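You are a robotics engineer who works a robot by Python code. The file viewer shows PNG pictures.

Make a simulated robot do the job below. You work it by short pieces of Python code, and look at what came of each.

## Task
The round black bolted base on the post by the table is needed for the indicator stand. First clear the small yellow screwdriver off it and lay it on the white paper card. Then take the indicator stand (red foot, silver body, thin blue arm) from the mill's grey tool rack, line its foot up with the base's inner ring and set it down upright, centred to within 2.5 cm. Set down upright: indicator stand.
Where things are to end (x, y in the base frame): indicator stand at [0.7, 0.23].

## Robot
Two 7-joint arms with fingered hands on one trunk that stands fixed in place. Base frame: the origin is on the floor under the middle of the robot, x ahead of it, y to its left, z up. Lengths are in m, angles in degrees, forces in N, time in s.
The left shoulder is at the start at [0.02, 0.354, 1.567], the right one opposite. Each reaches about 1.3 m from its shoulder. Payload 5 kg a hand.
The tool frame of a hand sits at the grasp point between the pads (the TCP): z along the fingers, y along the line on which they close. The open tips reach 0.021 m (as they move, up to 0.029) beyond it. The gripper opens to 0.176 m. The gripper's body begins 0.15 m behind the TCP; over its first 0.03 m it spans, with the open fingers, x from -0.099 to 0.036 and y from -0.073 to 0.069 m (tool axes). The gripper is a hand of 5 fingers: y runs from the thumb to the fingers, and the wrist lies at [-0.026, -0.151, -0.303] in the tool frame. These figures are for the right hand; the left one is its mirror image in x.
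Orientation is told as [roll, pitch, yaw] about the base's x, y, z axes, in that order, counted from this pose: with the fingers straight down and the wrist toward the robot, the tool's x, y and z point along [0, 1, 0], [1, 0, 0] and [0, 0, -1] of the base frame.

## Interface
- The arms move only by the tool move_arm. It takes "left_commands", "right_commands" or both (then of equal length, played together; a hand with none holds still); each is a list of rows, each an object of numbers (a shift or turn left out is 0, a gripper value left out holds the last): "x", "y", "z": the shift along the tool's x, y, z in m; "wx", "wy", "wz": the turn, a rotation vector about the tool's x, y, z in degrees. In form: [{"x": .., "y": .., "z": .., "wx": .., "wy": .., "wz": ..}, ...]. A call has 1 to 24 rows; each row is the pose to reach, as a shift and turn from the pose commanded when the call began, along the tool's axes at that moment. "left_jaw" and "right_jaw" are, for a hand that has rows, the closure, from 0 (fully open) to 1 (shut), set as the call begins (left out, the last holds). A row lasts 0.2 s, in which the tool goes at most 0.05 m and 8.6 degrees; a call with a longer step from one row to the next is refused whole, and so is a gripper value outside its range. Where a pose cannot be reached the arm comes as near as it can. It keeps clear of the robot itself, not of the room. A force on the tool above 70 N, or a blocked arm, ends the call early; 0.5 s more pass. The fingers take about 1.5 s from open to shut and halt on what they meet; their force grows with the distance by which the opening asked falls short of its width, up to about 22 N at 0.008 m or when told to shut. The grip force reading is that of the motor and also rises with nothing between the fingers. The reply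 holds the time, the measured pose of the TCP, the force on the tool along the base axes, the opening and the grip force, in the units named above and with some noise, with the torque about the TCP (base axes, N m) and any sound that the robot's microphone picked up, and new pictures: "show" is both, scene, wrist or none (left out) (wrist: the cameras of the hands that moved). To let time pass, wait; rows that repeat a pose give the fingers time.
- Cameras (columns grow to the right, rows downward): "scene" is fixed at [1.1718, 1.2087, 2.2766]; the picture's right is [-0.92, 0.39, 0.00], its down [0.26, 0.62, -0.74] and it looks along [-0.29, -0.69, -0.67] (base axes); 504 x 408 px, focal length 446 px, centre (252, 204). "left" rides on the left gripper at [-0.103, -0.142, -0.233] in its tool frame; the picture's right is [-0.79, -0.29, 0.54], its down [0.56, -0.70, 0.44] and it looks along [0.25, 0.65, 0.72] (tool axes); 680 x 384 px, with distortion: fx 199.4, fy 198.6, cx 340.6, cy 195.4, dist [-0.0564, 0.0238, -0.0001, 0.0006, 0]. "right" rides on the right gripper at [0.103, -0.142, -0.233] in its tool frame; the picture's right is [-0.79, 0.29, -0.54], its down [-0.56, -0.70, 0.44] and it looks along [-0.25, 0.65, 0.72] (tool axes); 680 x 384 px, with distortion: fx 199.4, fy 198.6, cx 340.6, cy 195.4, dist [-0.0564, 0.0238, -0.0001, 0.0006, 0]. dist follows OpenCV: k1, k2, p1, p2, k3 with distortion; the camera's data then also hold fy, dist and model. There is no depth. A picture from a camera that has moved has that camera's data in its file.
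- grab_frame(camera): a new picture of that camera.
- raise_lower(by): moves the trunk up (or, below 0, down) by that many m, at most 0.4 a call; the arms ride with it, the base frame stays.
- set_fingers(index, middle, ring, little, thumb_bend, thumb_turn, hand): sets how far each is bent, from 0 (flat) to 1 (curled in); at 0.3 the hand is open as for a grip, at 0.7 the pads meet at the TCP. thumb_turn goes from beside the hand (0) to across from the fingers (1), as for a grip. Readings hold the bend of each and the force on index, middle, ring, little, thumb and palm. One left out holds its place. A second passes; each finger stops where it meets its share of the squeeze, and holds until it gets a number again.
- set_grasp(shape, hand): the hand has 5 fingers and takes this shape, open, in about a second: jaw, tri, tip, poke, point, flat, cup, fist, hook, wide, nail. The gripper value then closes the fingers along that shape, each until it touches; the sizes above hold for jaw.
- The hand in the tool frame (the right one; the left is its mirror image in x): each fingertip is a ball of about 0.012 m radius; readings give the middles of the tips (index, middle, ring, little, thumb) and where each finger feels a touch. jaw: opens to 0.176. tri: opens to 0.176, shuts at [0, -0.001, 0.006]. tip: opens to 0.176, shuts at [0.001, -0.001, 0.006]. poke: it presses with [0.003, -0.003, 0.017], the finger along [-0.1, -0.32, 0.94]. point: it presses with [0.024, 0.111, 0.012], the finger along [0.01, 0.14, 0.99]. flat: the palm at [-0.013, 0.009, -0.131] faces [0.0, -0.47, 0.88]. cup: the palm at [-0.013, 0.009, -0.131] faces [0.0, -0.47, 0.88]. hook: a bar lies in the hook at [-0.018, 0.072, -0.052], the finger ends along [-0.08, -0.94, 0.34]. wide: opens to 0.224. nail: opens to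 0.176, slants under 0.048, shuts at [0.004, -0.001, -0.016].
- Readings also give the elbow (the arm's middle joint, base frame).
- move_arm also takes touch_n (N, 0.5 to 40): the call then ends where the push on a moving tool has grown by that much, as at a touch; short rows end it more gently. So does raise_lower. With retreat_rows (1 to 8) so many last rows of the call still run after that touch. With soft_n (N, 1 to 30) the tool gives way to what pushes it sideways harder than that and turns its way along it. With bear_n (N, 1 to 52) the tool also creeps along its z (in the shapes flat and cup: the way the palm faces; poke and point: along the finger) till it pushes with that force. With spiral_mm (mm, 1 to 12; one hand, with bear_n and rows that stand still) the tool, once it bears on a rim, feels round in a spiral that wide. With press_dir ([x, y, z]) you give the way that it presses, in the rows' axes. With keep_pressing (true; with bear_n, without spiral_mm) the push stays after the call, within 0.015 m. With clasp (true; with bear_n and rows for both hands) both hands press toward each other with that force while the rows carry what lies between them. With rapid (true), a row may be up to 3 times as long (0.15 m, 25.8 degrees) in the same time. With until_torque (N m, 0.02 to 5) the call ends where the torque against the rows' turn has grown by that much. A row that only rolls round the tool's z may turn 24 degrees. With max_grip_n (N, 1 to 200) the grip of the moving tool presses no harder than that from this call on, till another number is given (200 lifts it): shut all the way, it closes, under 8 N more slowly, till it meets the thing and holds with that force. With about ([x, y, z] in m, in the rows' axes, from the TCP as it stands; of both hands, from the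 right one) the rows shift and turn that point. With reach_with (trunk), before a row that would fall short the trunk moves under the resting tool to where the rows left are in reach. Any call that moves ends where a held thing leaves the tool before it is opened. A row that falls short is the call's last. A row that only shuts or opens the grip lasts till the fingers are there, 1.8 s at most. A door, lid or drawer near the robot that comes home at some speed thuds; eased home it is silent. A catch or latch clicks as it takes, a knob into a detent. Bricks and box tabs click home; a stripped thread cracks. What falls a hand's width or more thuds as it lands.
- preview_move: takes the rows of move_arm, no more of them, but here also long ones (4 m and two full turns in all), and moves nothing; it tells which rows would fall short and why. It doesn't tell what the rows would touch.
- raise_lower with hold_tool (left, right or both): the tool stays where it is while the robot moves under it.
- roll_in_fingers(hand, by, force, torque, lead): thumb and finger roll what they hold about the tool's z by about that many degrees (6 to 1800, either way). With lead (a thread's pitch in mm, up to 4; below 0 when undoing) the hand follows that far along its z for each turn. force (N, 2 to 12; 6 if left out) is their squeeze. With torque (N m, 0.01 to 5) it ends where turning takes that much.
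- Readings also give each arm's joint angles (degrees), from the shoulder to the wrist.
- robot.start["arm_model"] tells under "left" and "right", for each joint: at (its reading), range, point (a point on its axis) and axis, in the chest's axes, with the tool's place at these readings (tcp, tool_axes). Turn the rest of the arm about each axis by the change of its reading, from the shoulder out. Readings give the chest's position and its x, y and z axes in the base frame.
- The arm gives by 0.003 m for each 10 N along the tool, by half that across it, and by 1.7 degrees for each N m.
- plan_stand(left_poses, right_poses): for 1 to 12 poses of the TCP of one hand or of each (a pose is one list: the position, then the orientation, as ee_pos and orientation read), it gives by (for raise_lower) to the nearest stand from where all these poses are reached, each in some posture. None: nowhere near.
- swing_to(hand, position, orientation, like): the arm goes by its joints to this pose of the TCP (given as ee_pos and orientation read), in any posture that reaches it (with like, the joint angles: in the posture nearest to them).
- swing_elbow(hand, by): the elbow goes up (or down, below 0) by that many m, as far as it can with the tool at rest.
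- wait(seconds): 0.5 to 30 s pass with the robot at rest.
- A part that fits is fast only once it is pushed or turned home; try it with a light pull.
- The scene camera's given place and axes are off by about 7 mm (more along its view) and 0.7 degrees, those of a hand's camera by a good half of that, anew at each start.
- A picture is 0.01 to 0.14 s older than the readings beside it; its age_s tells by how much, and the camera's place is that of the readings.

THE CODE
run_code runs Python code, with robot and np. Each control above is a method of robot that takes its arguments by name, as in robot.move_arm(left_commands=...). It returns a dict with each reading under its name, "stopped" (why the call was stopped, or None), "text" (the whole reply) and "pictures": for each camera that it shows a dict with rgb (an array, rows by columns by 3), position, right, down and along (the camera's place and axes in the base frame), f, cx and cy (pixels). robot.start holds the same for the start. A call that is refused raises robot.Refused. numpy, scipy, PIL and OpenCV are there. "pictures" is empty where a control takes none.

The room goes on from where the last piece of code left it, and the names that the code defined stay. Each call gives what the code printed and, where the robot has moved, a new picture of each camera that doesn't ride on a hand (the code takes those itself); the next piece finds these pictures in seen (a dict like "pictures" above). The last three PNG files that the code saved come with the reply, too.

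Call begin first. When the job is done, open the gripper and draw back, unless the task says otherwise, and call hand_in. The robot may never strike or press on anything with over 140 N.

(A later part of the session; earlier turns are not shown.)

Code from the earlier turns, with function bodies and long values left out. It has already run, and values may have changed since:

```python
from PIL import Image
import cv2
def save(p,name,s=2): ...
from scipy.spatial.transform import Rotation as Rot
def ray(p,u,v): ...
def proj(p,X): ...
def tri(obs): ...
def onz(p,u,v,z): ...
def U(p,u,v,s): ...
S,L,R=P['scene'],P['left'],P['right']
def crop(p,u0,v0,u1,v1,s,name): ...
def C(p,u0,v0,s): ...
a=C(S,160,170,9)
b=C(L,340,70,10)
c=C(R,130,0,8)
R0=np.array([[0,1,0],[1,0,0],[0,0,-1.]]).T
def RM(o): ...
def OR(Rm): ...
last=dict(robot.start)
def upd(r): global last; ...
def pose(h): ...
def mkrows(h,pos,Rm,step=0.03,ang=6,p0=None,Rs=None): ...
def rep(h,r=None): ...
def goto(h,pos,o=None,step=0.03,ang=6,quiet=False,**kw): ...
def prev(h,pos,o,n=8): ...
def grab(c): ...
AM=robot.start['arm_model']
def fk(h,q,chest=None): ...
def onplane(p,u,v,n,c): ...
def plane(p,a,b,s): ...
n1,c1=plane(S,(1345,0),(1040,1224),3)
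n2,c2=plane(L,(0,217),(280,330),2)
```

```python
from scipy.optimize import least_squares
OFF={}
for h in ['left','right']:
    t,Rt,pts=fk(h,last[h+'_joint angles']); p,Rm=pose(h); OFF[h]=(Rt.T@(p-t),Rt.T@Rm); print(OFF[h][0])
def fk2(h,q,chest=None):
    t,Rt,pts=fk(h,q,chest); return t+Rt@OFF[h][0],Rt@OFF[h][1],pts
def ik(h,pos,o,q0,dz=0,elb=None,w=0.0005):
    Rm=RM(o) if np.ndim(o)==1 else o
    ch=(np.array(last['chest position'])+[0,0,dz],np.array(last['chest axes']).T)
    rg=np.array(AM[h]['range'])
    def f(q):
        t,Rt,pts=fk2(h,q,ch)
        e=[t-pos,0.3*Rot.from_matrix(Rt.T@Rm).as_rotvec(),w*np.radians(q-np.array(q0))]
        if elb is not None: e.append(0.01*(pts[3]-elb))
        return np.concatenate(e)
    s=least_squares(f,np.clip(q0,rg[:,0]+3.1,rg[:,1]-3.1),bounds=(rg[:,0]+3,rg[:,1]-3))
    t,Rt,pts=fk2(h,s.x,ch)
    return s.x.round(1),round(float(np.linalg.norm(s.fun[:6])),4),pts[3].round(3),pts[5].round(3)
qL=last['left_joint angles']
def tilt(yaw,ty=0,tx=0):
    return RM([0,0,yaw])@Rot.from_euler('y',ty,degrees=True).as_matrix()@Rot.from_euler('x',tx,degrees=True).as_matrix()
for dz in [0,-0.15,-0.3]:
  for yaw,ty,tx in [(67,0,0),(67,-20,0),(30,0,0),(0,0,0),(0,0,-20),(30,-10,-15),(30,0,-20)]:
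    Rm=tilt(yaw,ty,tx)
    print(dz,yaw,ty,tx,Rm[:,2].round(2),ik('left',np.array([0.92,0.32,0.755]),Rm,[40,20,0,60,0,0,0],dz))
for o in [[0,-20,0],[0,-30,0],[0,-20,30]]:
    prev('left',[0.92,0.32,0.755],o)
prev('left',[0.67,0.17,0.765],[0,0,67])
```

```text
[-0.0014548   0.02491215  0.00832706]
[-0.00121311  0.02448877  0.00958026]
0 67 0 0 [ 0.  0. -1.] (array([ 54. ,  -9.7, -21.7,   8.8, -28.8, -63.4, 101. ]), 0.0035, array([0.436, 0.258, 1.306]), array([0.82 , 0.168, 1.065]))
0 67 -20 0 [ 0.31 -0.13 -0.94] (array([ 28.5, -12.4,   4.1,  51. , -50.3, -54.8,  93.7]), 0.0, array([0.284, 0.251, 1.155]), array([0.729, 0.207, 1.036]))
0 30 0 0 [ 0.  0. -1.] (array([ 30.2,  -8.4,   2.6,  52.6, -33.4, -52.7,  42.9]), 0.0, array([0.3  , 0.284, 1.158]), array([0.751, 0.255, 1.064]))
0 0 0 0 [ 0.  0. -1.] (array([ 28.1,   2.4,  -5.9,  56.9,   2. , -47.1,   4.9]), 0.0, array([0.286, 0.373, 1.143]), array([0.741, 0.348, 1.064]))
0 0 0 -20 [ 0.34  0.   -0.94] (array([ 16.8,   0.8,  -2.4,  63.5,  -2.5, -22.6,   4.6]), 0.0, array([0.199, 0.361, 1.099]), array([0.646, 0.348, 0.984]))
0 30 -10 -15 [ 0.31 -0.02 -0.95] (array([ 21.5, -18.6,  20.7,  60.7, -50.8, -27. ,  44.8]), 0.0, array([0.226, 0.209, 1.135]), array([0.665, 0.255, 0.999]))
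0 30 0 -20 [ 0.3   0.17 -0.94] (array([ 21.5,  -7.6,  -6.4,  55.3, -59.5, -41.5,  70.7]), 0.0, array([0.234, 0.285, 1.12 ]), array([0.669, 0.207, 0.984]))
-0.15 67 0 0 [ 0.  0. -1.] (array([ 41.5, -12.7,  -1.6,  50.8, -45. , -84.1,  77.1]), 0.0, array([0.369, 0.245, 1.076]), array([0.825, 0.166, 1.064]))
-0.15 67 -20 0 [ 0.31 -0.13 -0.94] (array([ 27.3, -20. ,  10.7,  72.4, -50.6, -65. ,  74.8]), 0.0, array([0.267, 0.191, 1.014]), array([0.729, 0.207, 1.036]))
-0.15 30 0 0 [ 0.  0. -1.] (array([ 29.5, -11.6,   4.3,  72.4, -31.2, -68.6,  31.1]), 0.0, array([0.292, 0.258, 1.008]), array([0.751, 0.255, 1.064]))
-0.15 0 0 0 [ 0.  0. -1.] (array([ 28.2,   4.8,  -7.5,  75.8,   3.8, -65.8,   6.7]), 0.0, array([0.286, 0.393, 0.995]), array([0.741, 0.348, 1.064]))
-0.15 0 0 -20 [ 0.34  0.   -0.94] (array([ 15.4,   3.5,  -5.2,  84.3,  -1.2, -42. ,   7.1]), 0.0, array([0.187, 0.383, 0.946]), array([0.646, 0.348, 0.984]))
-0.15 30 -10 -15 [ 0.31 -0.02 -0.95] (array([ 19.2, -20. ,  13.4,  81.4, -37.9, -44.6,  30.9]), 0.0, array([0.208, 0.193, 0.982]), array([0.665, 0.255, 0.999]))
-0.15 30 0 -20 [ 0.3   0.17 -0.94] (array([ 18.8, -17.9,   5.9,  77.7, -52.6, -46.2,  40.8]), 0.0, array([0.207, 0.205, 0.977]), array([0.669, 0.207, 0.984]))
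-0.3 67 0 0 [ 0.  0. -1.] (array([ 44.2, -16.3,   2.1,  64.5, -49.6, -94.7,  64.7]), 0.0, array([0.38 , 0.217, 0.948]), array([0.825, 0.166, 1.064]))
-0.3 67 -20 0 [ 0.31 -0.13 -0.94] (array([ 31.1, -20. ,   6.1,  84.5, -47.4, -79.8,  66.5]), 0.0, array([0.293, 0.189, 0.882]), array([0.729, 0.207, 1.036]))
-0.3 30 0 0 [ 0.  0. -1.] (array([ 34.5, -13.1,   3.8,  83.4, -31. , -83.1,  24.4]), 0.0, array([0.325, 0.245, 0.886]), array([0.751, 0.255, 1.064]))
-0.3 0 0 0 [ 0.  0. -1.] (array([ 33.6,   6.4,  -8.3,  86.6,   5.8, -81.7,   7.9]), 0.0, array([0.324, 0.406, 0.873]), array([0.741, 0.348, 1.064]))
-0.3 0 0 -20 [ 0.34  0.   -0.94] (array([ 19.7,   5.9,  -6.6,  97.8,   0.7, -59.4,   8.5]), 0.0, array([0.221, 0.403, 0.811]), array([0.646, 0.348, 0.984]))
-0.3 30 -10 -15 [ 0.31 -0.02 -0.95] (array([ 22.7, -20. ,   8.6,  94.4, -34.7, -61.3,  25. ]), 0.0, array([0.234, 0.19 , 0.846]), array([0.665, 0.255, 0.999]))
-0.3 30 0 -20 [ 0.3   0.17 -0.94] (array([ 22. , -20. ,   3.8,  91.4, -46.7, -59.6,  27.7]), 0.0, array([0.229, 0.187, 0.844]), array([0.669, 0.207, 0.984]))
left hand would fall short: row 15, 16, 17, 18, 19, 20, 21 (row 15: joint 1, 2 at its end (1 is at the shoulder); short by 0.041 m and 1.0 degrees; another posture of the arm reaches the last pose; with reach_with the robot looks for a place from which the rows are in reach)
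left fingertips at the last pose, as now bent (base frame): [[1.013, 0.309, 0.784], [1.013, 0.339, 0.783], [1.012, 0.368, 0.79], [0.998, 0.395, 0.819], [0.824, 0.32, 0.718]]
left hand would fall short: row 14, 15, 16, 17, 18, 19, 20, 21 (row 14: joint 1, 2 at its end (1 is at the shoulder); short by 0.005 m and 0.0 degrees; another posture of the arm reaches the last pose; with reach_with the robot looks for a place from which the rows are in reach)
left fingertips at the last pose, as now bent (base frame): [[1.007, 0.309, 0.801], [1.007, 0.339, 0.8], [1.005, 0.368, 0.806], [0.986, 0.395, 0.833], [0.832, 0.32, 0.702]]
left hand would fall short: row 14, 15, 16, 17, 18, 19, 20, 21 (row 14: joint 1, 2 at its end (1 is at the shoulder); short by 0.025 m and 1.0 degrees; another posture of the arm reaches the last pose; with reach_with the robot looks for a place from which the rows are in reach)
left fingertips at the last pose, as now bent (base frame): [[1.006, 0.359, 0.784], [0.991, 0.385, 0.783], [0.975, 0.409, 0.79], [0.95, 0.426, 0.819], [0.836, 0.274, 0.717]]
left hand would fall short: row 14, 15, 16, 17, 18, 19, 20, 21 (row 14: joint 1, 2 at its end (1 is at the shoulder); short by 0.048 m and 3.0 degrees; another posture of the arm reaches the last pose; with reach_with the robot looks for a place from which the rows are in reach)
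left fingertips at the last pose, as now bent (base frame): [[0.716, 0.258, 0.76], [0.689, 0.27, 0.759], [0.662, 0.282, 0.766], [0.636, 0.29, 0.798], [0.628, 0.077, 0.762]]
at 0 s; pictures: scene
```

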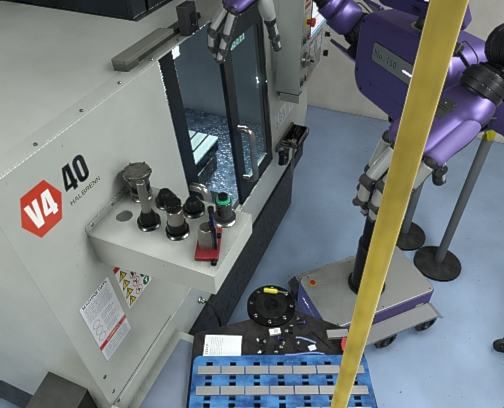

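```python
tgt=np.array([0.5,0.5,1.2])
q1,e,el,wr=ik('left',tgt,[0,0,0],[0,25,0,100,0,-60,0]);print(q1,e,el,wr)
for s in np.linspace(0,1,9):
    q=np.array(qL)*(1-s)+q1*s; t,Rt,pts=fk2('left',q); print(t.round(2),OR(Rt).round(),pts[3].round(2))
```

```text
[-16.3  67.4  19.1 141.   56.2 -79.5  39.9] 0.0273 [0.002 0.821 1.383] [0.354 0.552 1.514]
[0.59 0.64 1.65] [ 0. -0.  0.] [0.03 0.82 1.74]
[0.6  0.64 1.57] [1. 2. 0.] [0.05 0.84 1.7 ]
[0.6  0.64 1.5 ] [1. 4. 0.] [0.05 0.85 1.65]
[0.59 0.63 1.43] [2. 5. 0.] [0.05 0.85 1.61]
[0.58 0.62 1.37] [ 2.  6. -0.] [0.05 0.86 1.56]
[0.57 0.6  1.32] [ 1.  6. -1.] [0.05 0.85 1.51]
[0.56 0.57 1.27] [ 1.  5. -1.] [0.04 0.85 1.47]
[0.54 0.54 1.23] [-0.  4. -1.] [0.02 0.84 1.42]
[0.52 0.51 1.2 ] [-2.  3. -1.] [0.   0.82 1.38]
at 0 s; pictures: none, as the robot has not moved
```

```python
tgt=np.array([0.6,0.42,1.02])
q1,e,el,wr=ik('left',tgt,[0,0,0],[0,25,0,100,0,-60,0]);print(q1,e,el,wr)
for s in np.linspace(0,1,9):
    q=np.array(qL)*(1-s)+q1*s; t,Rt,pts=fk2('left',q); print(t.round(2),OR(Rt).round(),pts[3].round(2))
```

```text
[ -3.1  18.5   2.6 129.7  15.7 -88.    9.7] 0.0 [0.03  0.516 1.092] [0.421 0.448 1.329]
[0.59 0.64 1.65] [ 0. -0.  0.] [0.03 0.82 1.74]
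[0.61 0.69 1.54] [1. 1. 1.] [0.05 0.85 1.65]
[0.62 0.71 1.43] [1. 2. 1.] [0.05 0.85 1.55]
[0.62 0.7  1.32] [2. 3. 0.] [0.06 0.84 1.45]
[0.62 0.68 1.23] [ 2.  4. -0.] [0.06 0.81 1.35]
[0.62 0.63 1.14] [ 2.  4. -1.] [0.06 0.75 1.27]
[0.61 0.56 1.08] [ 2.  3. -1.] [0.05 0.69 1.19]
[0.61 0.49 1.04] [ 1.  2. -1.] [0.04 0.61 1.13]
[0.6  0.42 1.02] [ 0. -0. -0.] [0.03 0.52 1.09]
at 0 s; pictures: none, as the robot has not moved
```

```python
r=upd(robot.swing_to(hand='left',position=list(tgt),orientation=[0,0,0],like=list(map(float,q1))));rep('left')
print(fk2('left',last['left_joint angles'])[0],last['chest position'])
L1=grab('left');save(L1,'left.png',2)
```

```text
stop: None | pos [0.5993, 0.42, 1.0204] [0.1, 0.1, 0.0] F [-0.7, -0.7, -0.8] T [0.06, -0.02, 0.04] w 0.1759 g 0.0 
  q [-2.1, 19.1, 1.9, 128.6, 15.8, -87.7, 10.4] elb [0.0402, 0.5169, 1.0942] ff [0.0, 0.1, 0.1, 0.1, 0.0, 0.0]
[0.60988731 0.41818708 1.0203033 ] [0.0224, -0.0002, 1.5672]
at 8 s; pictures: scene, left.png
```

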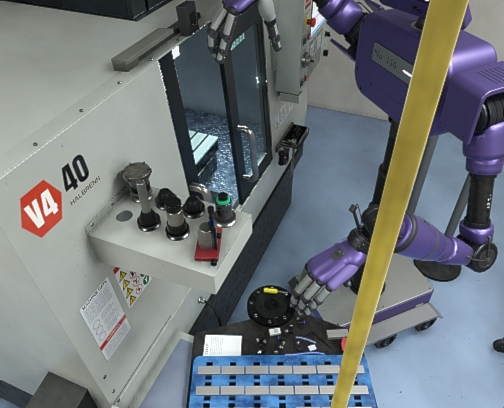

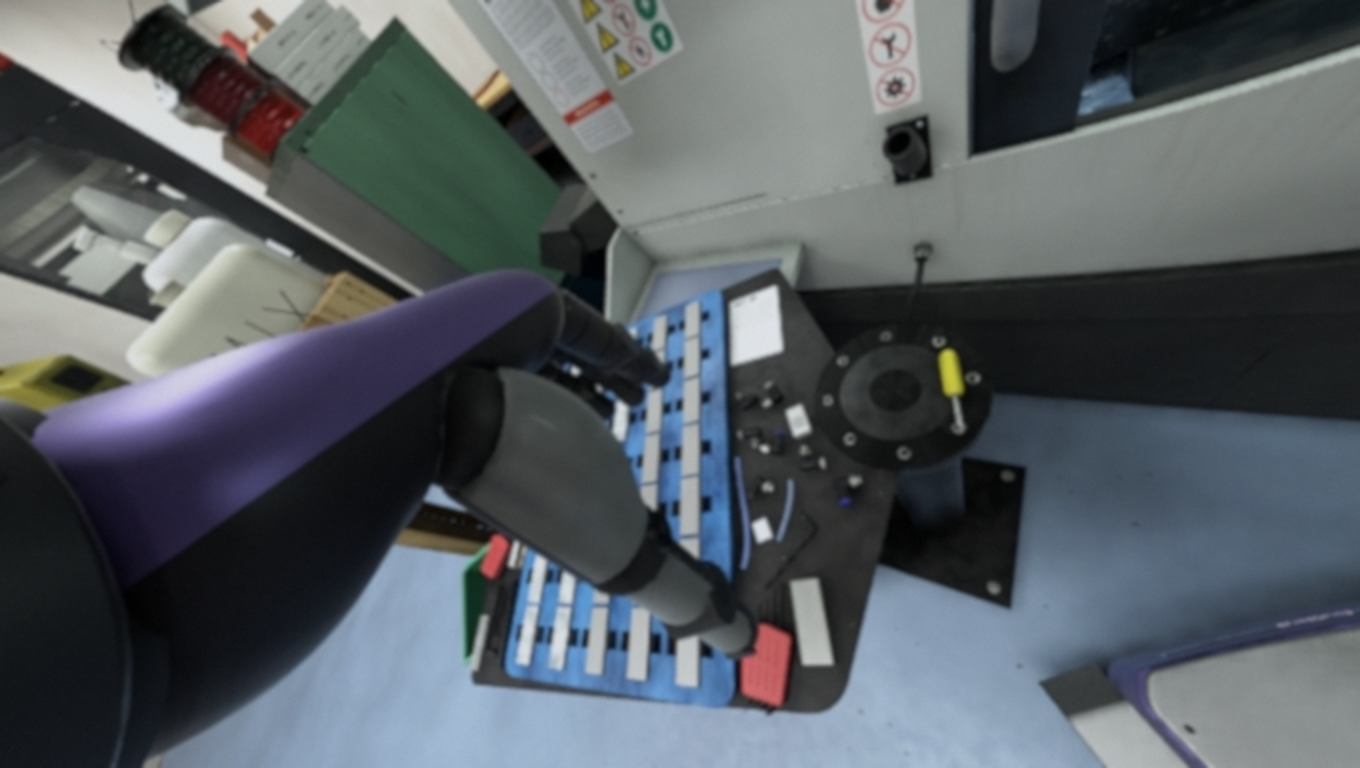

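```python
r=upd(robot.set_grasp(shape='nail',hand='left'));rep('left');print(last['left_fingertips'])
goto('left',[0.78,0.36,0.9],[0,0,0]);L2=grab('left');save(L2,'a.png',2)
goto('left',[0.70,0.27,0.88],[0,0,30]);L3=grab('left');save(L3,'b.png',2)
goto('left',[0.66,0.18,0.88],[0,0,65]);L4=grab('left');save(L4,'c.png',2)
```

```text
stop: None | pos [0.5993, 0.4198, 1.0209] [0.2, 0.1, 0.2] F [-0.5, -0.1, -0.1] T [0.04, -0.05, 0.03] w 0.1687 g 0.0 
  q [-2.1, 19.1, 1.8, 128.7, 15.5, -87.8, 10.5] elb [0.0383, 0.5192, 1.096] ff [0.0, 0.0, 0.0, 0.0, 0.0, 0.0]
[[-0.001, 0.0986, 0.005], [0.0153, -0.0063, -0.0777], [0.0439, -0.0133, -0.09], [0.0637, -0.0155, -0.0998], [-0.0002, -0.1014, 0.004]]
stop: None | pos [0.7794, 0.3602, 0.8986] [0.2, 0.8, -0.2] F [-0.6, -0.3, 1.1] T [0.01, -0.04, -0.04] w 0.1679 g 0.0 
  q [14.0, 12.9, -9.0, 96.8, 8.6, -72.0, 10.5] elb [0.1722, 0.4576, 1.1044] ff [0.0, 0.0, 0.0, 0.0, 0.0, 0.1]
stop: None | pos [0.7021, 0.2693, 0.8819] [-0.9, -1.2, 30.3] F [0.0, -0.3, -0.5] T [-0.03, 0.04, -0.04] w 0.1679 g 0.0 
  q [11.0, 12.6, -28.7, 103.3, -16.3, -85.7, 58.9] elb [0.1454, 0.4483, 1.0911] ff [0.1, 0.0, 0.0, 0.0, 0.0, 0.0]
stop: None | pos [0.6589, 0.1807, 0.8797] [0.4, 0.3, 64.8] F [-0.8, 0.5, 0.2] T [-0.02, 0.05, 0.01] w 0.1679 g 0.0 
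  q [16.5, -1.3, -35.1, 92.2, -30.2, -109.5, 89.2] elb [0.1891, 0.3227, 1.0969] ff [0.0, 0.0, 0.0, 0.1, 0.0, 0.0]
at 16 s; pictures: scene, a.png, b.png, c.png
```

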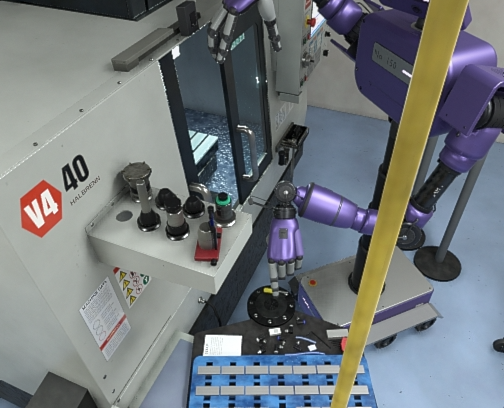

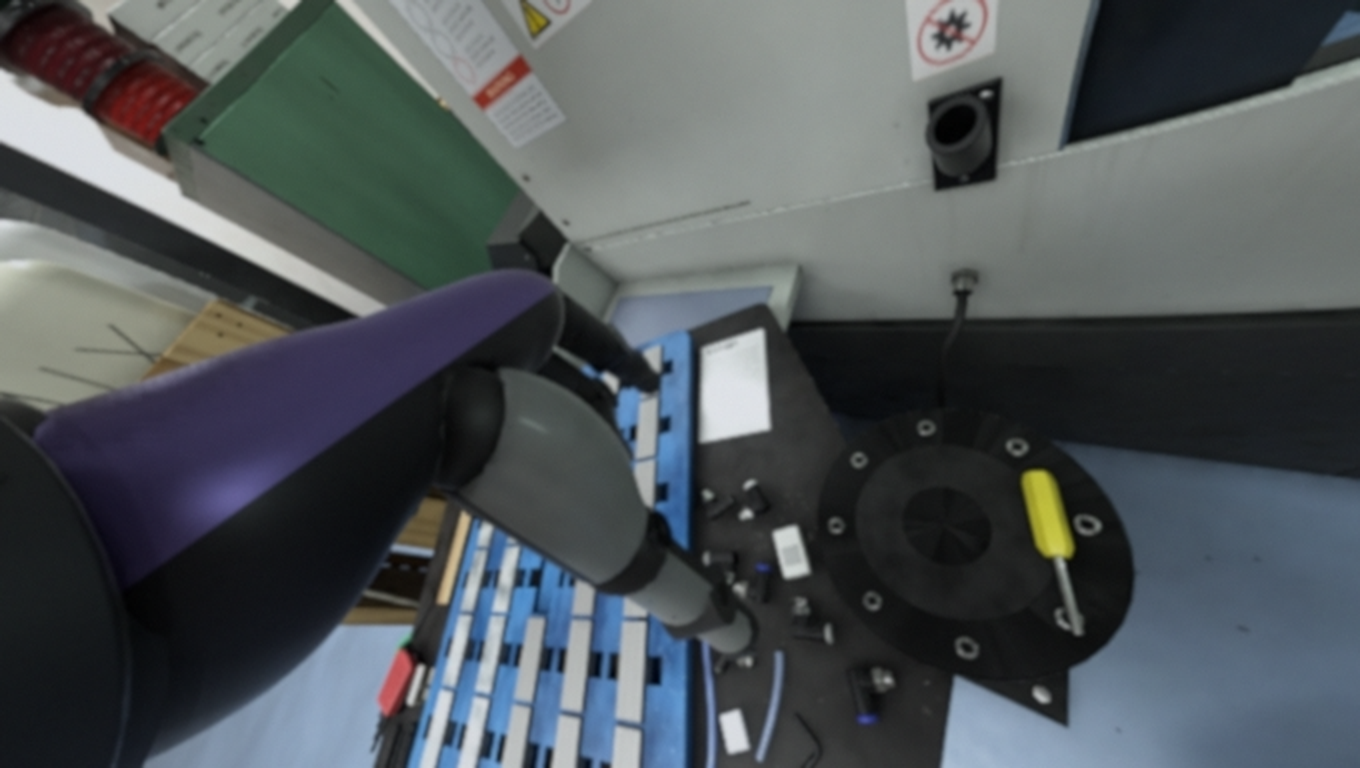

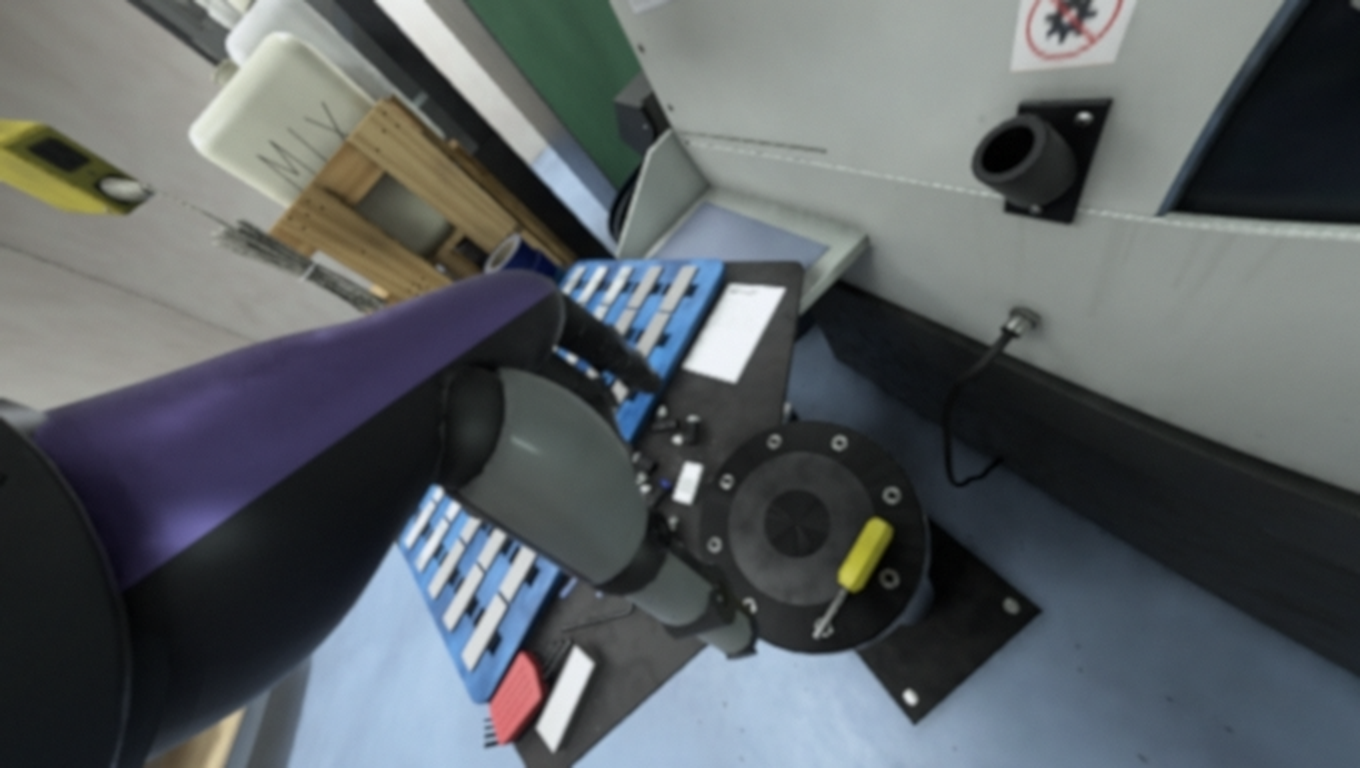

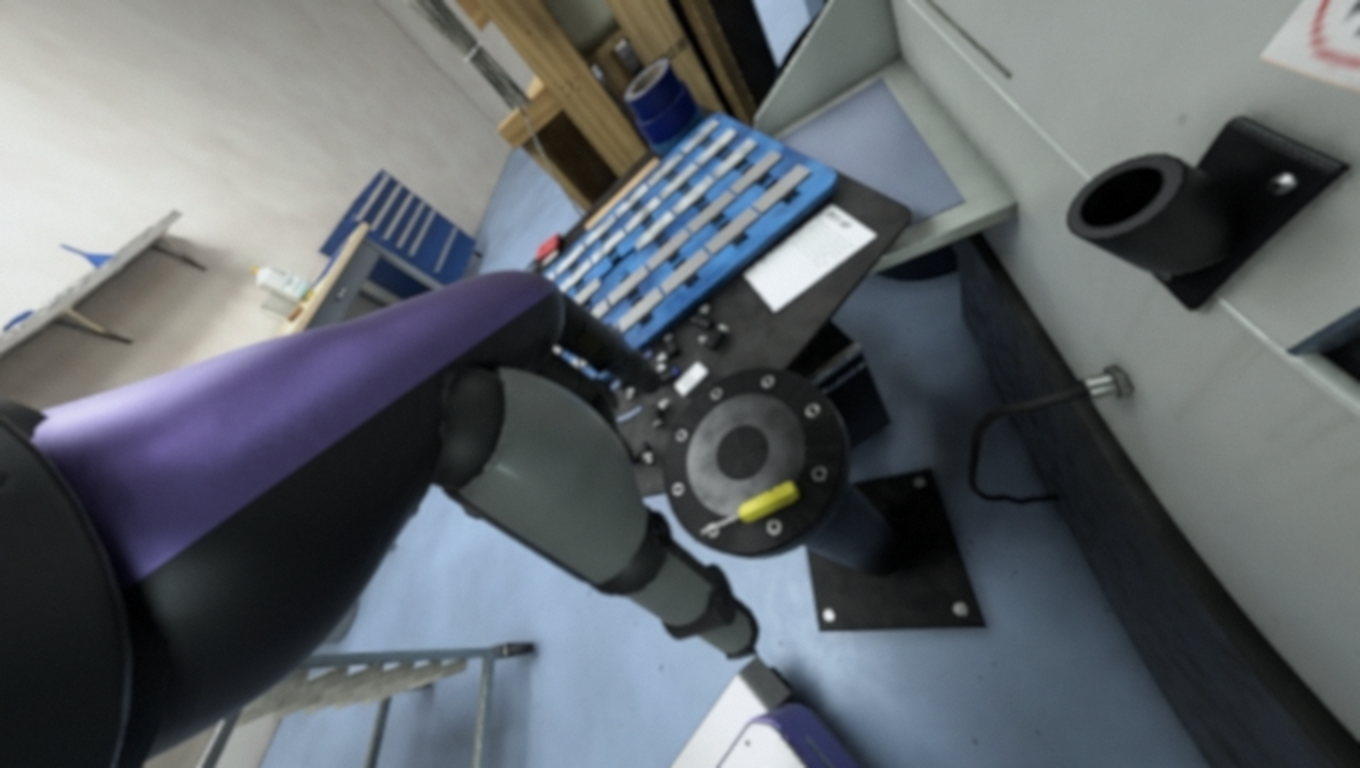

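```python
obs={
'b0':[(L1,885,336),(L2,926,428),(L3,839,442),(L4,812,410)],
'b1':[(L1,939,342),(L2,1017,446),(L3,891,495),(L4,819,473)],
'b2':[(L1,973,378),(L2,1087,524),(L3,889,579),(L4,774,527)],
'b4':[(L1,904,453),(L2,966,647),(L4,678,489)],
'b5':[(L1,850,439),(L2,872,601),(L3,714,544),(L4,682,435)],
'b6':[(L1,828,400),(L2,836,525),(L3,727,482),(L4,716,393)],
'b7':[(L1,843,360),(L2,858,460),(L3,774,441),(L4,767,382)],
'c0':[(L1,779,285),(L2,764,328),(L3,786,287),(L4,877,235)],
'c1':[(L1,782,351),(L2,771,430),(L3,735,382),(L4,776,312)],
'c2':[(L1,733,365),(L2,700,443),(L3,685,369),(L4,744,276)],
'c3':[(L1,729,302),(L2,701,347),(L3,729,283),(L4,833,204)],
'f0':[(L1,1007,476),(L3,1011,605),(L4,959,609)],
'f1':[(L1,993,587),(L3,909,697),(L4,828,615),(L2,1041,693)],
'scr':[(L1,920,124),(L2,987,94),(L3,1085,117),(L4,1283,183)],
'ctr':[(L1,896,390),(L2,946,525),(L3,797,522),(L4,742,451),(L,1022,455)],
'h0':[(L1,948,351),(L2,1035,474),(L3,882,523),(L4,796,489)],
'h1':[(L1,954,394),(L2,1057,555),(L3,847,587),(L4,742,514)],
'tip':[(L2,1079,634),(L3,816,637),(L4,702,532)],
}
def corr(p,x):
    A=np.array([p['right'],p['down'],p['along']]).T
    q=dict(p);A2=A@Rot.from_rotvec(x[:3]).as_matrix()
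    q['right'],q['down'],q['along']=A2.T;q['position']=p['position']+A@x[3:6];return q
def bundle(obs):
    names=list(obs);X0=np.array([tri([U(p,u,v,2) for p,u,v in obs[n]])[0] for n in names])
    def f(x):
        e=[x[:3]/np.radians(0.45),x[3:6]/0.004]
        for i,n in enumerate(names):
            for p,u,v in obs[n]:
                e.append((proj(corr(p,x),x[6+3*i:9+3*i])[0]-np.array(U(p,u,v,2)[1:]))/0.6)
        return np.concatenate(e)
    s=least_squares(f,np.r_[np.zeros(6),X0.ravel()],loss='soft_l1')
    print('rms',np.sqrt(np.mean(s.fun[6:]**2))*0.6,np.degrees(s.x[:3]),s.x[3:6])
    return s.x[:6],dict(zip(names,s.x[6:].reshape(-1,3))),X0
xc,X,X0=bundle(obs)
for (n,v),v0 in zip(X.items(),X0): print(n,v.round(4),v0)
def cc(p,u,v,w,s): 
    u0=int(u/2-w);v0=int(v/2-w); return cv2.resize(p['rgb'][v0:v0+2*w,u0:u0+2*w],None,fx=s,fy=s,interpolation=cv2.INTER_CUBIC)
im=np.hstack([cc(L2,1000,540,75,5),cc(L3,820,535,75,5)])
Image.fromarray(np.clip((im/255.)**0.6*255,0,255).astype(np.uint8)).save('a.png')
```

```text
rms 0.3451577774780257 [-0.10157972  0.14536501  0.24944198] [0.00351189 0.00120376 0.00121111]
b0 [0.7703 0.1906 0.7553] [0.7708 0.1929 0.7627]
b1 [0.722  0.15   0.7549] [0.7229 0.1524 0.7616]
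b2 [0.6591 0.1554 0.7551] [0.6603 0.1575 0.7625]
b4 [0.625  0.2667 0.7551] [0.6262 0.2679 0.762 ]
b5 [0.673  0.307  0.7551] [0.6738 0.308  0.762 ]
b6 [0.7355 0.3007 0.7559] [0.7355 0.3019 0.7634]
b7 [0.7756 0.253  0.7554] [0.7756 0.2546 0.7631]
c0 [0.9882 0.2527 0.7431] [0.9858 0.2547 0.7516]
c1 [0.861  0.3116 0.7403] [0.8603 0.3133 0.7482]
c2 [0.895  0.3915 0.7422] [0.8936 0.3923 0.7501]
c3 [1.029 0.338 0.741] [1.0271 0.3402 0.7492]
f0 [0.6956 0.0356 0.0207] [0.6987 0.04   0.042 ]
f1 [0.5043 0.2274 0.0257] [0.5099 0.2277 0.0495]
scr [0.9286 0.0074 0.8802] [0.9297 0.0108 0.8855]
ctr [0.6969 0.2273 0.7554] [0.6986 0.2289 0.763 ]
h0 [0.6984 0.1566 0.7621] [0.6993 0.1583 0.7715]
h1 [0.6503 0.1842 0.7632] [0.6514 0.186  0.7705]
tip [0.6115 0.2067 0.7642] [0.6128 0.208  0.7709]
at 16 s; pictures: a.png
```

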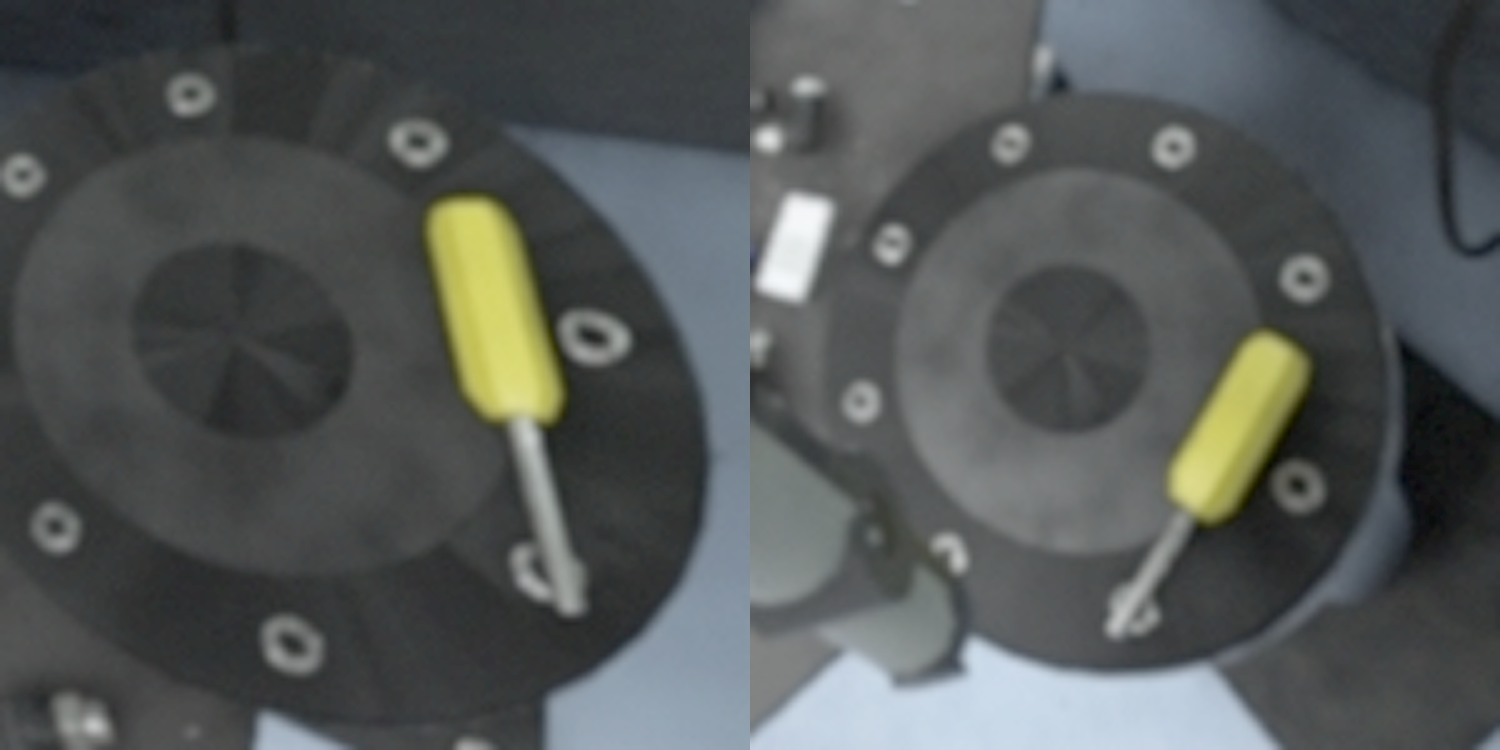

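```python
goto('left',[0.670,0.173,0.82],[0,0,60],left_jaw=0.78,max_grip_n=5)
r=upd(robot.wait(seconds=1));rep('left');print(last['left_fingertips'])
def tips(h):
    p,Rm=pose(h);return p+np.array(last[h+'_fingertips'])@Rm.T
print(tips('left').round(4))
L5=grab('left');save(L5,'left.png',2)
print(proj(corr(L5,xc),np.array([X['h0'],X['h1'],X['tip'],X['ctr']]))*2+.5, proj(corr(L5,xc),tips('left')[[0,4]])*2+.5)
```

```text
stop: None | pos [0.6679, 0.1718, 0.8183] [0.5, 0.1, 59.9] F [0.3, 0.2, 0.2] T [-0.04, 0.04, 0.01] w 0.099 g 0.0 
  q [15.9, -0.7, -36.5, 85.6, -28.9, -101.0, 90.2] elb [0.1858, 0.327, 1.0963] ff [0.1, 0.0, 0.1, 0.0, 0.0, 0.0]
stop: None | pos [0.668, 0.1723, 0.8183] [0.2, 0.2, 59.9] F [-0.3, -0.2, 1.2] T [0.04, 0.02, 0.01] w 0.0457 g 0.2 
  q [15.8, -0.6, -36.4, 85.8, -28.9, -100.8, 90.3] elb [0.1862, 0.327, 1.0979] ff [0.1, 0.0, 0.1, 0.0, 0.0, 0.0]
[[-0.0027, 0.0327, -0.0145], [0.0145, -0.0073, -0.0834], [0.0444, -0.0125, -0.0974], [0.0639, -0.0151, -0.1076], [-0.0017, -0.0374, -0.0157]]
[[0.6868 0.1993 0.8327]
 [0.6522 0.1734 0.9018]
 [0.6238 0.1839 0.9159]
 [0.6057 0.1914 0.9262]
 [0.6508 0.1391 0.8341]]
[[751.07832194 469.82564485]
 [695.17397874 503.44165646]
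 [653.09926949 528.21242321]
 [695.05501119 438.37830049]] [[659.19358027 429.05016658]
 [685.38030294 514.21711972]]
at 20 s; pictures: scene, left.png
```

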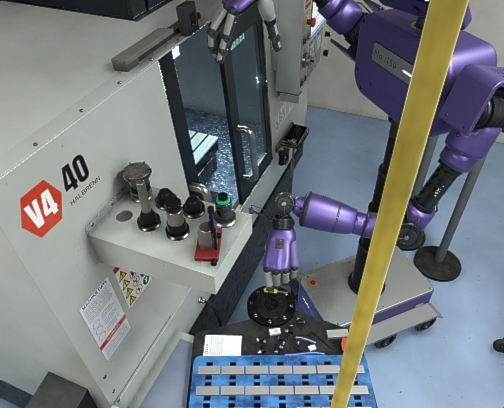

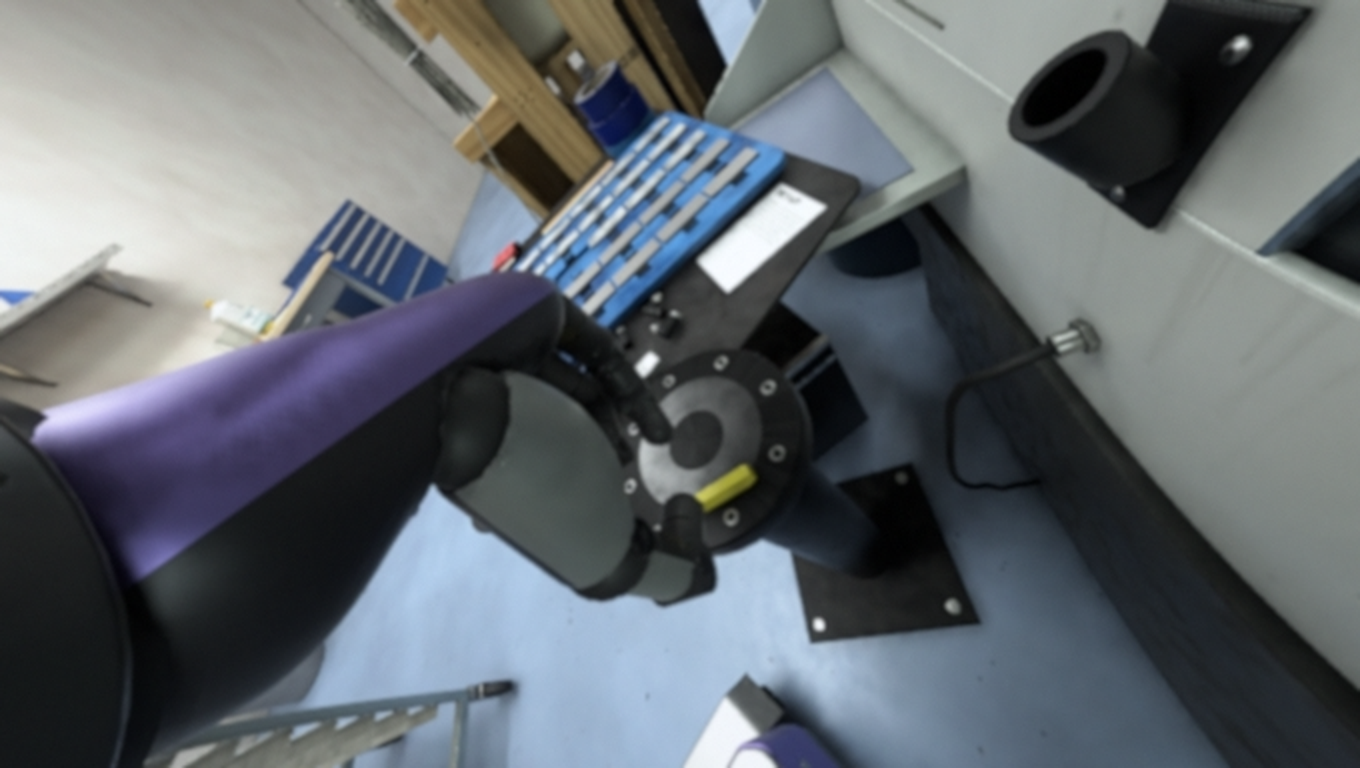

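```python
def settle(t=0.5):
    return upd(robot.wait(seconds=t))
goto('left',[0.6702,0.1755,0.79],[0,0,60],left_jaw=0.84,step=0.01);settle(0.8)
t=tips('left');mid=(t[0]+t[4])/2;print(mid,last['left_gripper_width'])
p=pose('left')[0];g=np.array([0.671,0.1724]);p[:2]+=g-mid[:2]
goto('left',[p[0],p[1],0.768],[0,0,60],step=0.008,touch_n=3);settle()
t=tips('left');print((t[0]+t[4])/2)
L6=grab('left');crop(L6,280,180,420,300,7,'a.png')
```

```text
stop: None | pos [0.6704, 0.1759, 0.7899] [0.1, 0.2, 60.0] F [-1.1, -0.1, -0.3] T [0.02, -0.01, -0.03] w 0.0297 g 5.2 
  q [15.5, -0.7, -36.1, 82.5, -29.0, -97.3, 91.9] elb [0.1844, 0.3286, 1.096] ff [0.0, 0.0, 0.0, 0.0, 0.1, 0.0]
[0.67283546 0.17413796 0.80580095] 0.0285
stop: None | pos [0.6711, 0.1733, 0.768] [0.0, 0.1, 60.0] F [-1.1, 0.6, -0.3] T [0.04, 0.03, -0.01] w 0.0285 g 0.1 
  q [15.4, -0.8, -36.6, 79.8, -28.8, -95.3, 93.7] elb [0.1808, 0.323, 1.095] ff [0.0, 0.0, 0.0, 0.1, 0.1, 0.1]
[0.67388693 0.1717001  0.78369243]
at 24 s; pictures: scene, a.png
```

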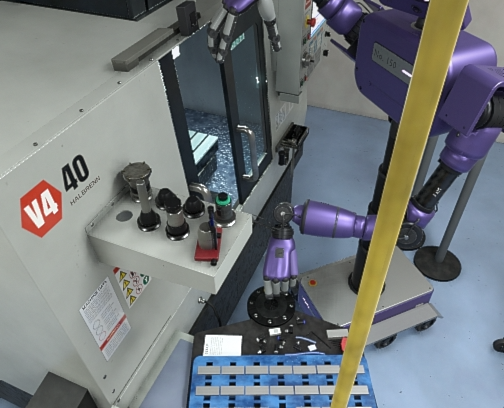

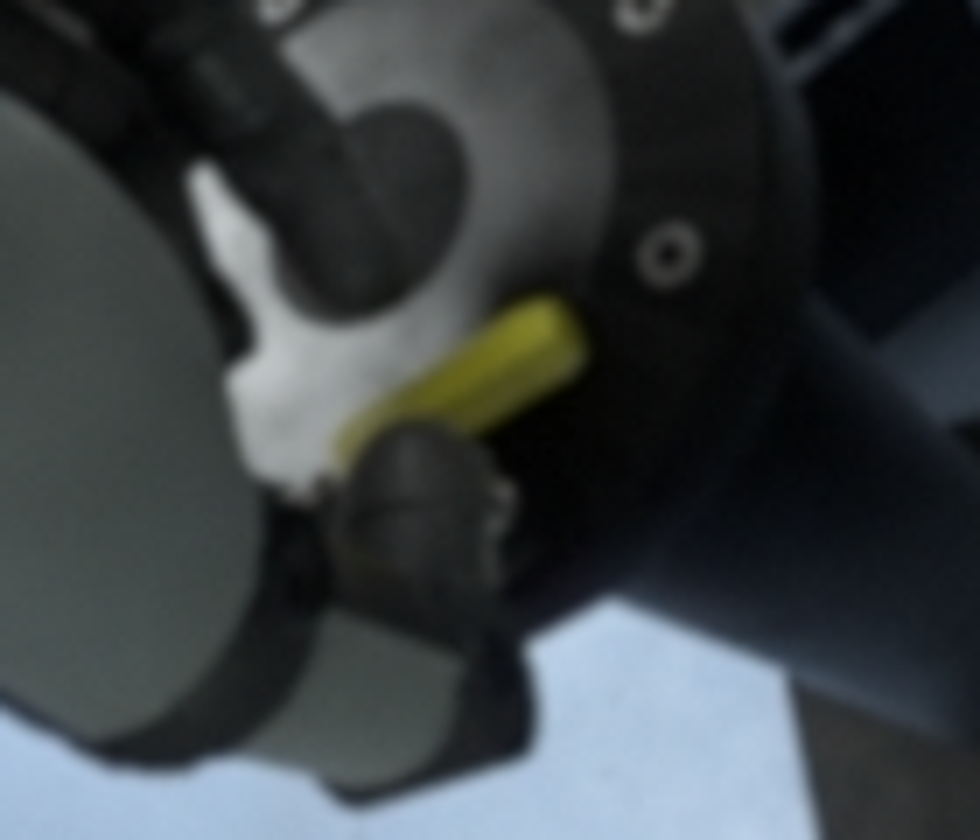

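```python
p=pose('left')[0]
r=goto('left',[p[0]-0.001,p[1],0.746],[0,0,60],step=0.002,touch_n=2.5);settle();rep('left')
print(tips('left')[[0,4]])
L6=grab('left');crop(L6,280,180,420,300,7,'a.png')
```

```text
stop: stopped in row 11 (left hand): the force on the tool changed by as much as was asked; the commanded pose now lies on the row's line, as far along as the tool got | pos [0.6695, 0.1739, 0.7511] [-0.3, 0.1, 60.0] F [-0.8, -0.6, -0.3] T [0.03, 0.0, -0.02] w 0.0282 g 0.0 
  q [15.1, -1.0, -36.5, 78.0, -29.2, -93.2, 94.8] elb [0.1733, 0.3203, 1.0941] ff [0.3, 0.0, 0.1, 0.0, 0.1, 0.0]
stop: None | pos [0.6695, 0.1739, 0.7511] [-0.3, 0.1, 60.0] F [0.6, -0.3, 0.4] T [-0.01, -0.03, 0.05] w 0.0281 g 0.1 
  q [15.1, -1.0, -36.5, 78.0, -29.2, -93.2, 94.8] elb [0.1733, 0.3203, 1.0941] ff [0.2, 0.0, 0.0, 0.0, 0.0, 0.0]
[[0.68652223 0.19493113 0.7651757 ]
 [0.65777778 0.14917984 0.76865942]]
at 27 s; pictures: scene, a.png
```

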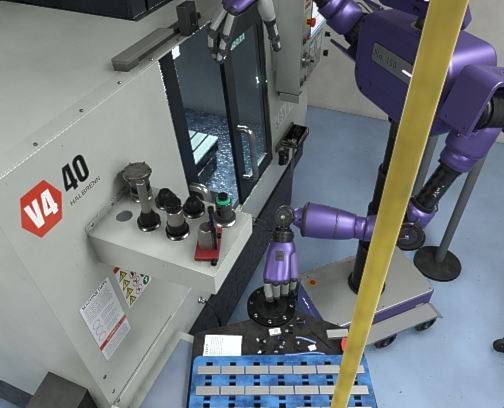

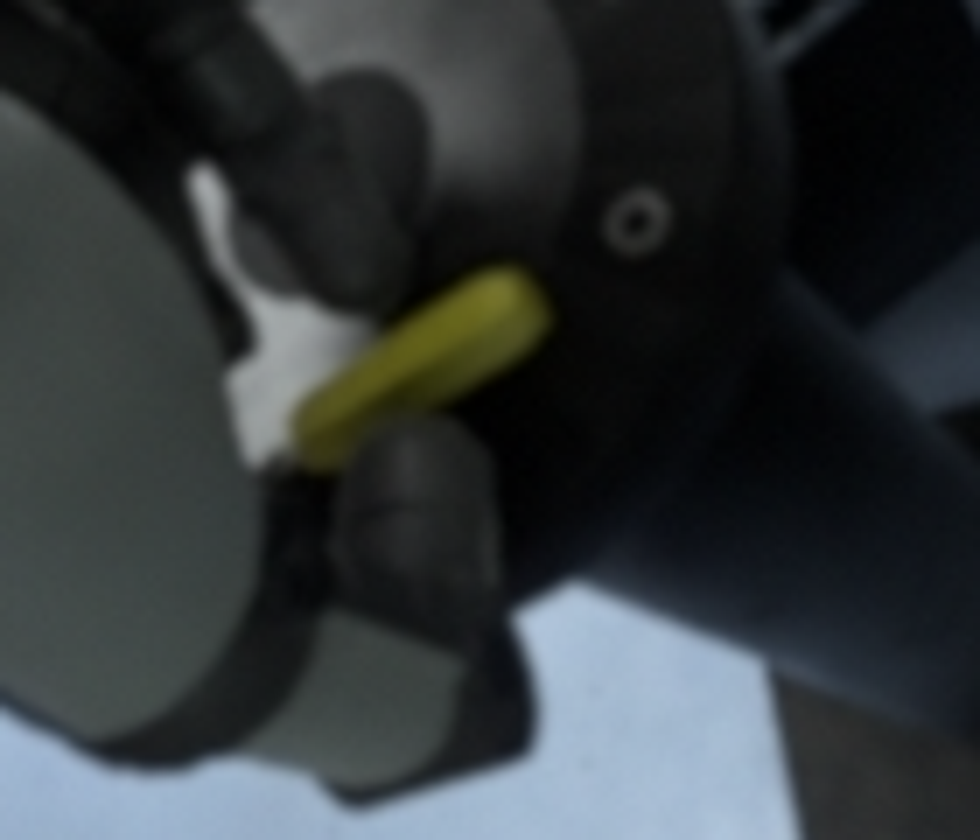

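```python
r=upd(robot.move_arm(left_commands=[{}]*4,left_jaw=1.0,max_grip_n=6,bear_n=3));rep('left');print(r['text'][-900:])
settle();rep('left')
p=pose('left')[0];zg=p[2]
r=goto('left',[p[0],p[1],p[2]+0.04],[0,0,60],step=0.008);settle();rep('left');print(tips('left')[[0,4]])
L7=grab('left');crop(L7,280,180,420,300,7,'a.png')
```

```text
stop: None | pos [0.6715, 0.1727, 0.7508] [-0.5, 0.0, 60.1] F [-0.5, 0.9, 2.6] T [0.0, -0.01, 0.02] w 0.0122 g 6.2 
  q [15.1, -1.1, -36.5, 77.7, -29.3, -93.0, 94.9] elb [0.1793, 0.3208, 1.0899] ff [6.0, 0.0, 0.1, 0.1, 4.8, 0.1]
-29.3, -93.0, 94.9]
left_elbow: [0.1793, 0.3208, 1.0899]
right_ee_pos: [0.6576, -0.0911, 1.6853]
right_orientation: [-0.1, -0.1, -0.1]
right_contact_force: [0.0, -0.6, -0.6]
right_mean force: [-0.05, 0.13, 0.49]
right_wrist_torque: [0.0, -0.02, 0.01]
right_gripper_width: 0.1754
right_grasp_force: 0.1
right_shape: jaw
right_bend: [0.3, 0.3, 0.3, 0.3, 0.3, 0.97]
right_finger forces: [0.0, 0.1, 0.0, 0.0, 0.0, 0.1]
right_fingertips: [[0.011, 0.1, 0.0054], [-0.0193, 0.1002, 0.0071], [-0.0481, 0.1009, 0.0004], [-0.0752, 0.0981, -0.0325], [-0.0004, -0.1007, 0.0043]]
right_joint angles: [131.9, 27.0, -88.5, 100.6, -85.9, 92.7, -106.3]
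right_elbow: [0.3602, -0.5478, 1.8751]
left joints allow a turn about the tool's z of: [220.0, -60.0]
trunk travel left (down, up): [-0.725, 0.076]
chest position: [0.0224, 0.0004, 1.5665]
chest axes: [[0.9999, 0.0, -0.0152], [0.0, 1.0, 0.0], [0.0152, 0.0, 0.9999]]
stop: None | pos [0.6715, 0.1727, 0.7508] [-0.5, 0.0, 60.1] F [-0.2, 1.1, 2.9] T [0.0, -0.05, 0.0] w 0.0122 g 5.6 
  q [15.1, -1.1, -36.5, 77.7, -29.3, -93.0, 94.9] elb [0.1793, 0.3208, 1.0899] ff [6.1, 0.1, 0.0, 0.1, 4.9, 0.1]
stop: None | pos [0.6682, 0.1735, 0.7898] [0.0, 0.3, 60.0] F [-1.0, 0.6, -0.9] T [0.04, 0.02, 0.01] w 0.0117 g 6.0 
  q [15.1, -1.0, -35.8, 82.8, -29.3, -97.4, 91.7] elb [0.1781, 0.3242, 1.0923] ff [4.3, 0.0, 0.0, 0.1, 4.3, 0.0]
stop: None | pos [0.6685, 0.1734, 0.7895] [0.1, 0.3, 60.0] F [1.1, -0.1, -0.5] T [-0.01, 0.04, 0.0] w 0.0117 g 6.1 
  q [15.2, -1.1, -35.8, 82.6, -29.3, -97.4, 91.7] elb [0.1783, 0.3232, 1.0954] ff [4.4, 0.0, 0.0, 0.0, 4.3, 0.0]
[[0.68203474 0.18519051 0.80440116]
 [0.66027726 0.15330231 0.80550779]]
at 32 s; pictures: scene, a.png
```

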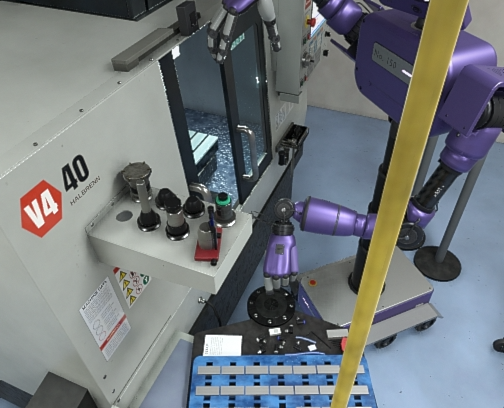

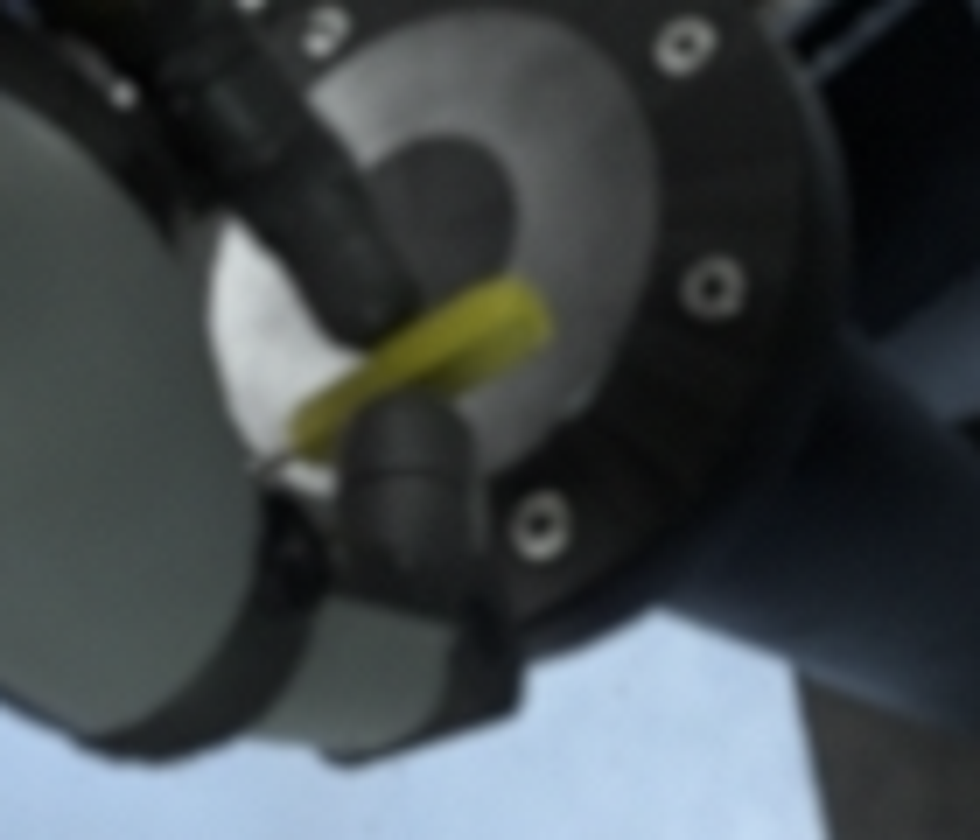

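```python
goto('left',[0.67,0.175,0.815],[0,0,60],step=0.01);settle()
for yaw in [50,42,35]:
    print(yaw,ik('left',np.array([0.94,0.313,0.738]),[0,0,yaw],last['left_joint angles']))
    prev('left',[0.94,0.313,0.738],[0,0,yaw])
```

```text
stop: None | pos [0.6711, 0.1743, 0.8142] [0.2, 0.0, 60.0] F [0.4, 0.1, -0.6] T [0.03, 0.03, -0.02] w 0.0117 g 5.9 
  q [15.5, -1.1, -35.7, 85.2, -29.8, -99.9, 90.0] elb [0.1833, 0.3261, 1.095] ff [4.3, 0.0, 0.0, 0.0, 4.3, 0.0]
50 (array([ 46.2,  -4. , -29.7,  24.3, -20.9, -59.2,  85.2]), 0.0, array([0.401, 0.301, 1.246]), array([0.804, 0.194, 1.047]))
left hand would fall short: row 7 (row 7: the arm is stretched; short by 0.008 m and 0.0 degrees; the last pose is in reach with the trunk moved by -0.15 m; with reach_with the robot looks for a place from which the rows are in reach)
left fingertips at the last pose, as now bent (base frame): [[0.954, 0.323, 0.754], [0.925, 0.32, 0.842], [0.901, 0.335, 0.854], [0.884, 0.348, 0.863], [0.928, 0.295, 0.756]]
42 (array([ 41.6,  -0.2, -30.8,  34.7, -17.7, -58.4,  76.2]), 0.0, array([0.374, 0.334, 1.214]), array([0.788, 0.214, 1.047]))
every row is in reach
left fingertips at the last pose, as now bent (base frame): [[0.956, 0.321, 0.754], [0.926, 0.322, 0.842], [0.905, 0.34, 0.854], [0.889, 0.355, 0.863], [0.926, 0.297, 0.756]]
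35 (array([ 39.1,   2.6, -31.8,  40.3, -14. , -56.2,  68.9]), 0.0, array([0.359, 0.358, 1.199]), array([0.778, 0.233, 1.047]))
every row is in reach
left fingertips at the last pose, as now bent (base frame): [[0.956, 0.319, 0.754], [0.927, 0.323, 0.842], [0.908, 0.344, 0.854], [0.895, 0.361, 0.863], [0.924, 0.299, 0.756]]
at 34 s; pictures: scene
```

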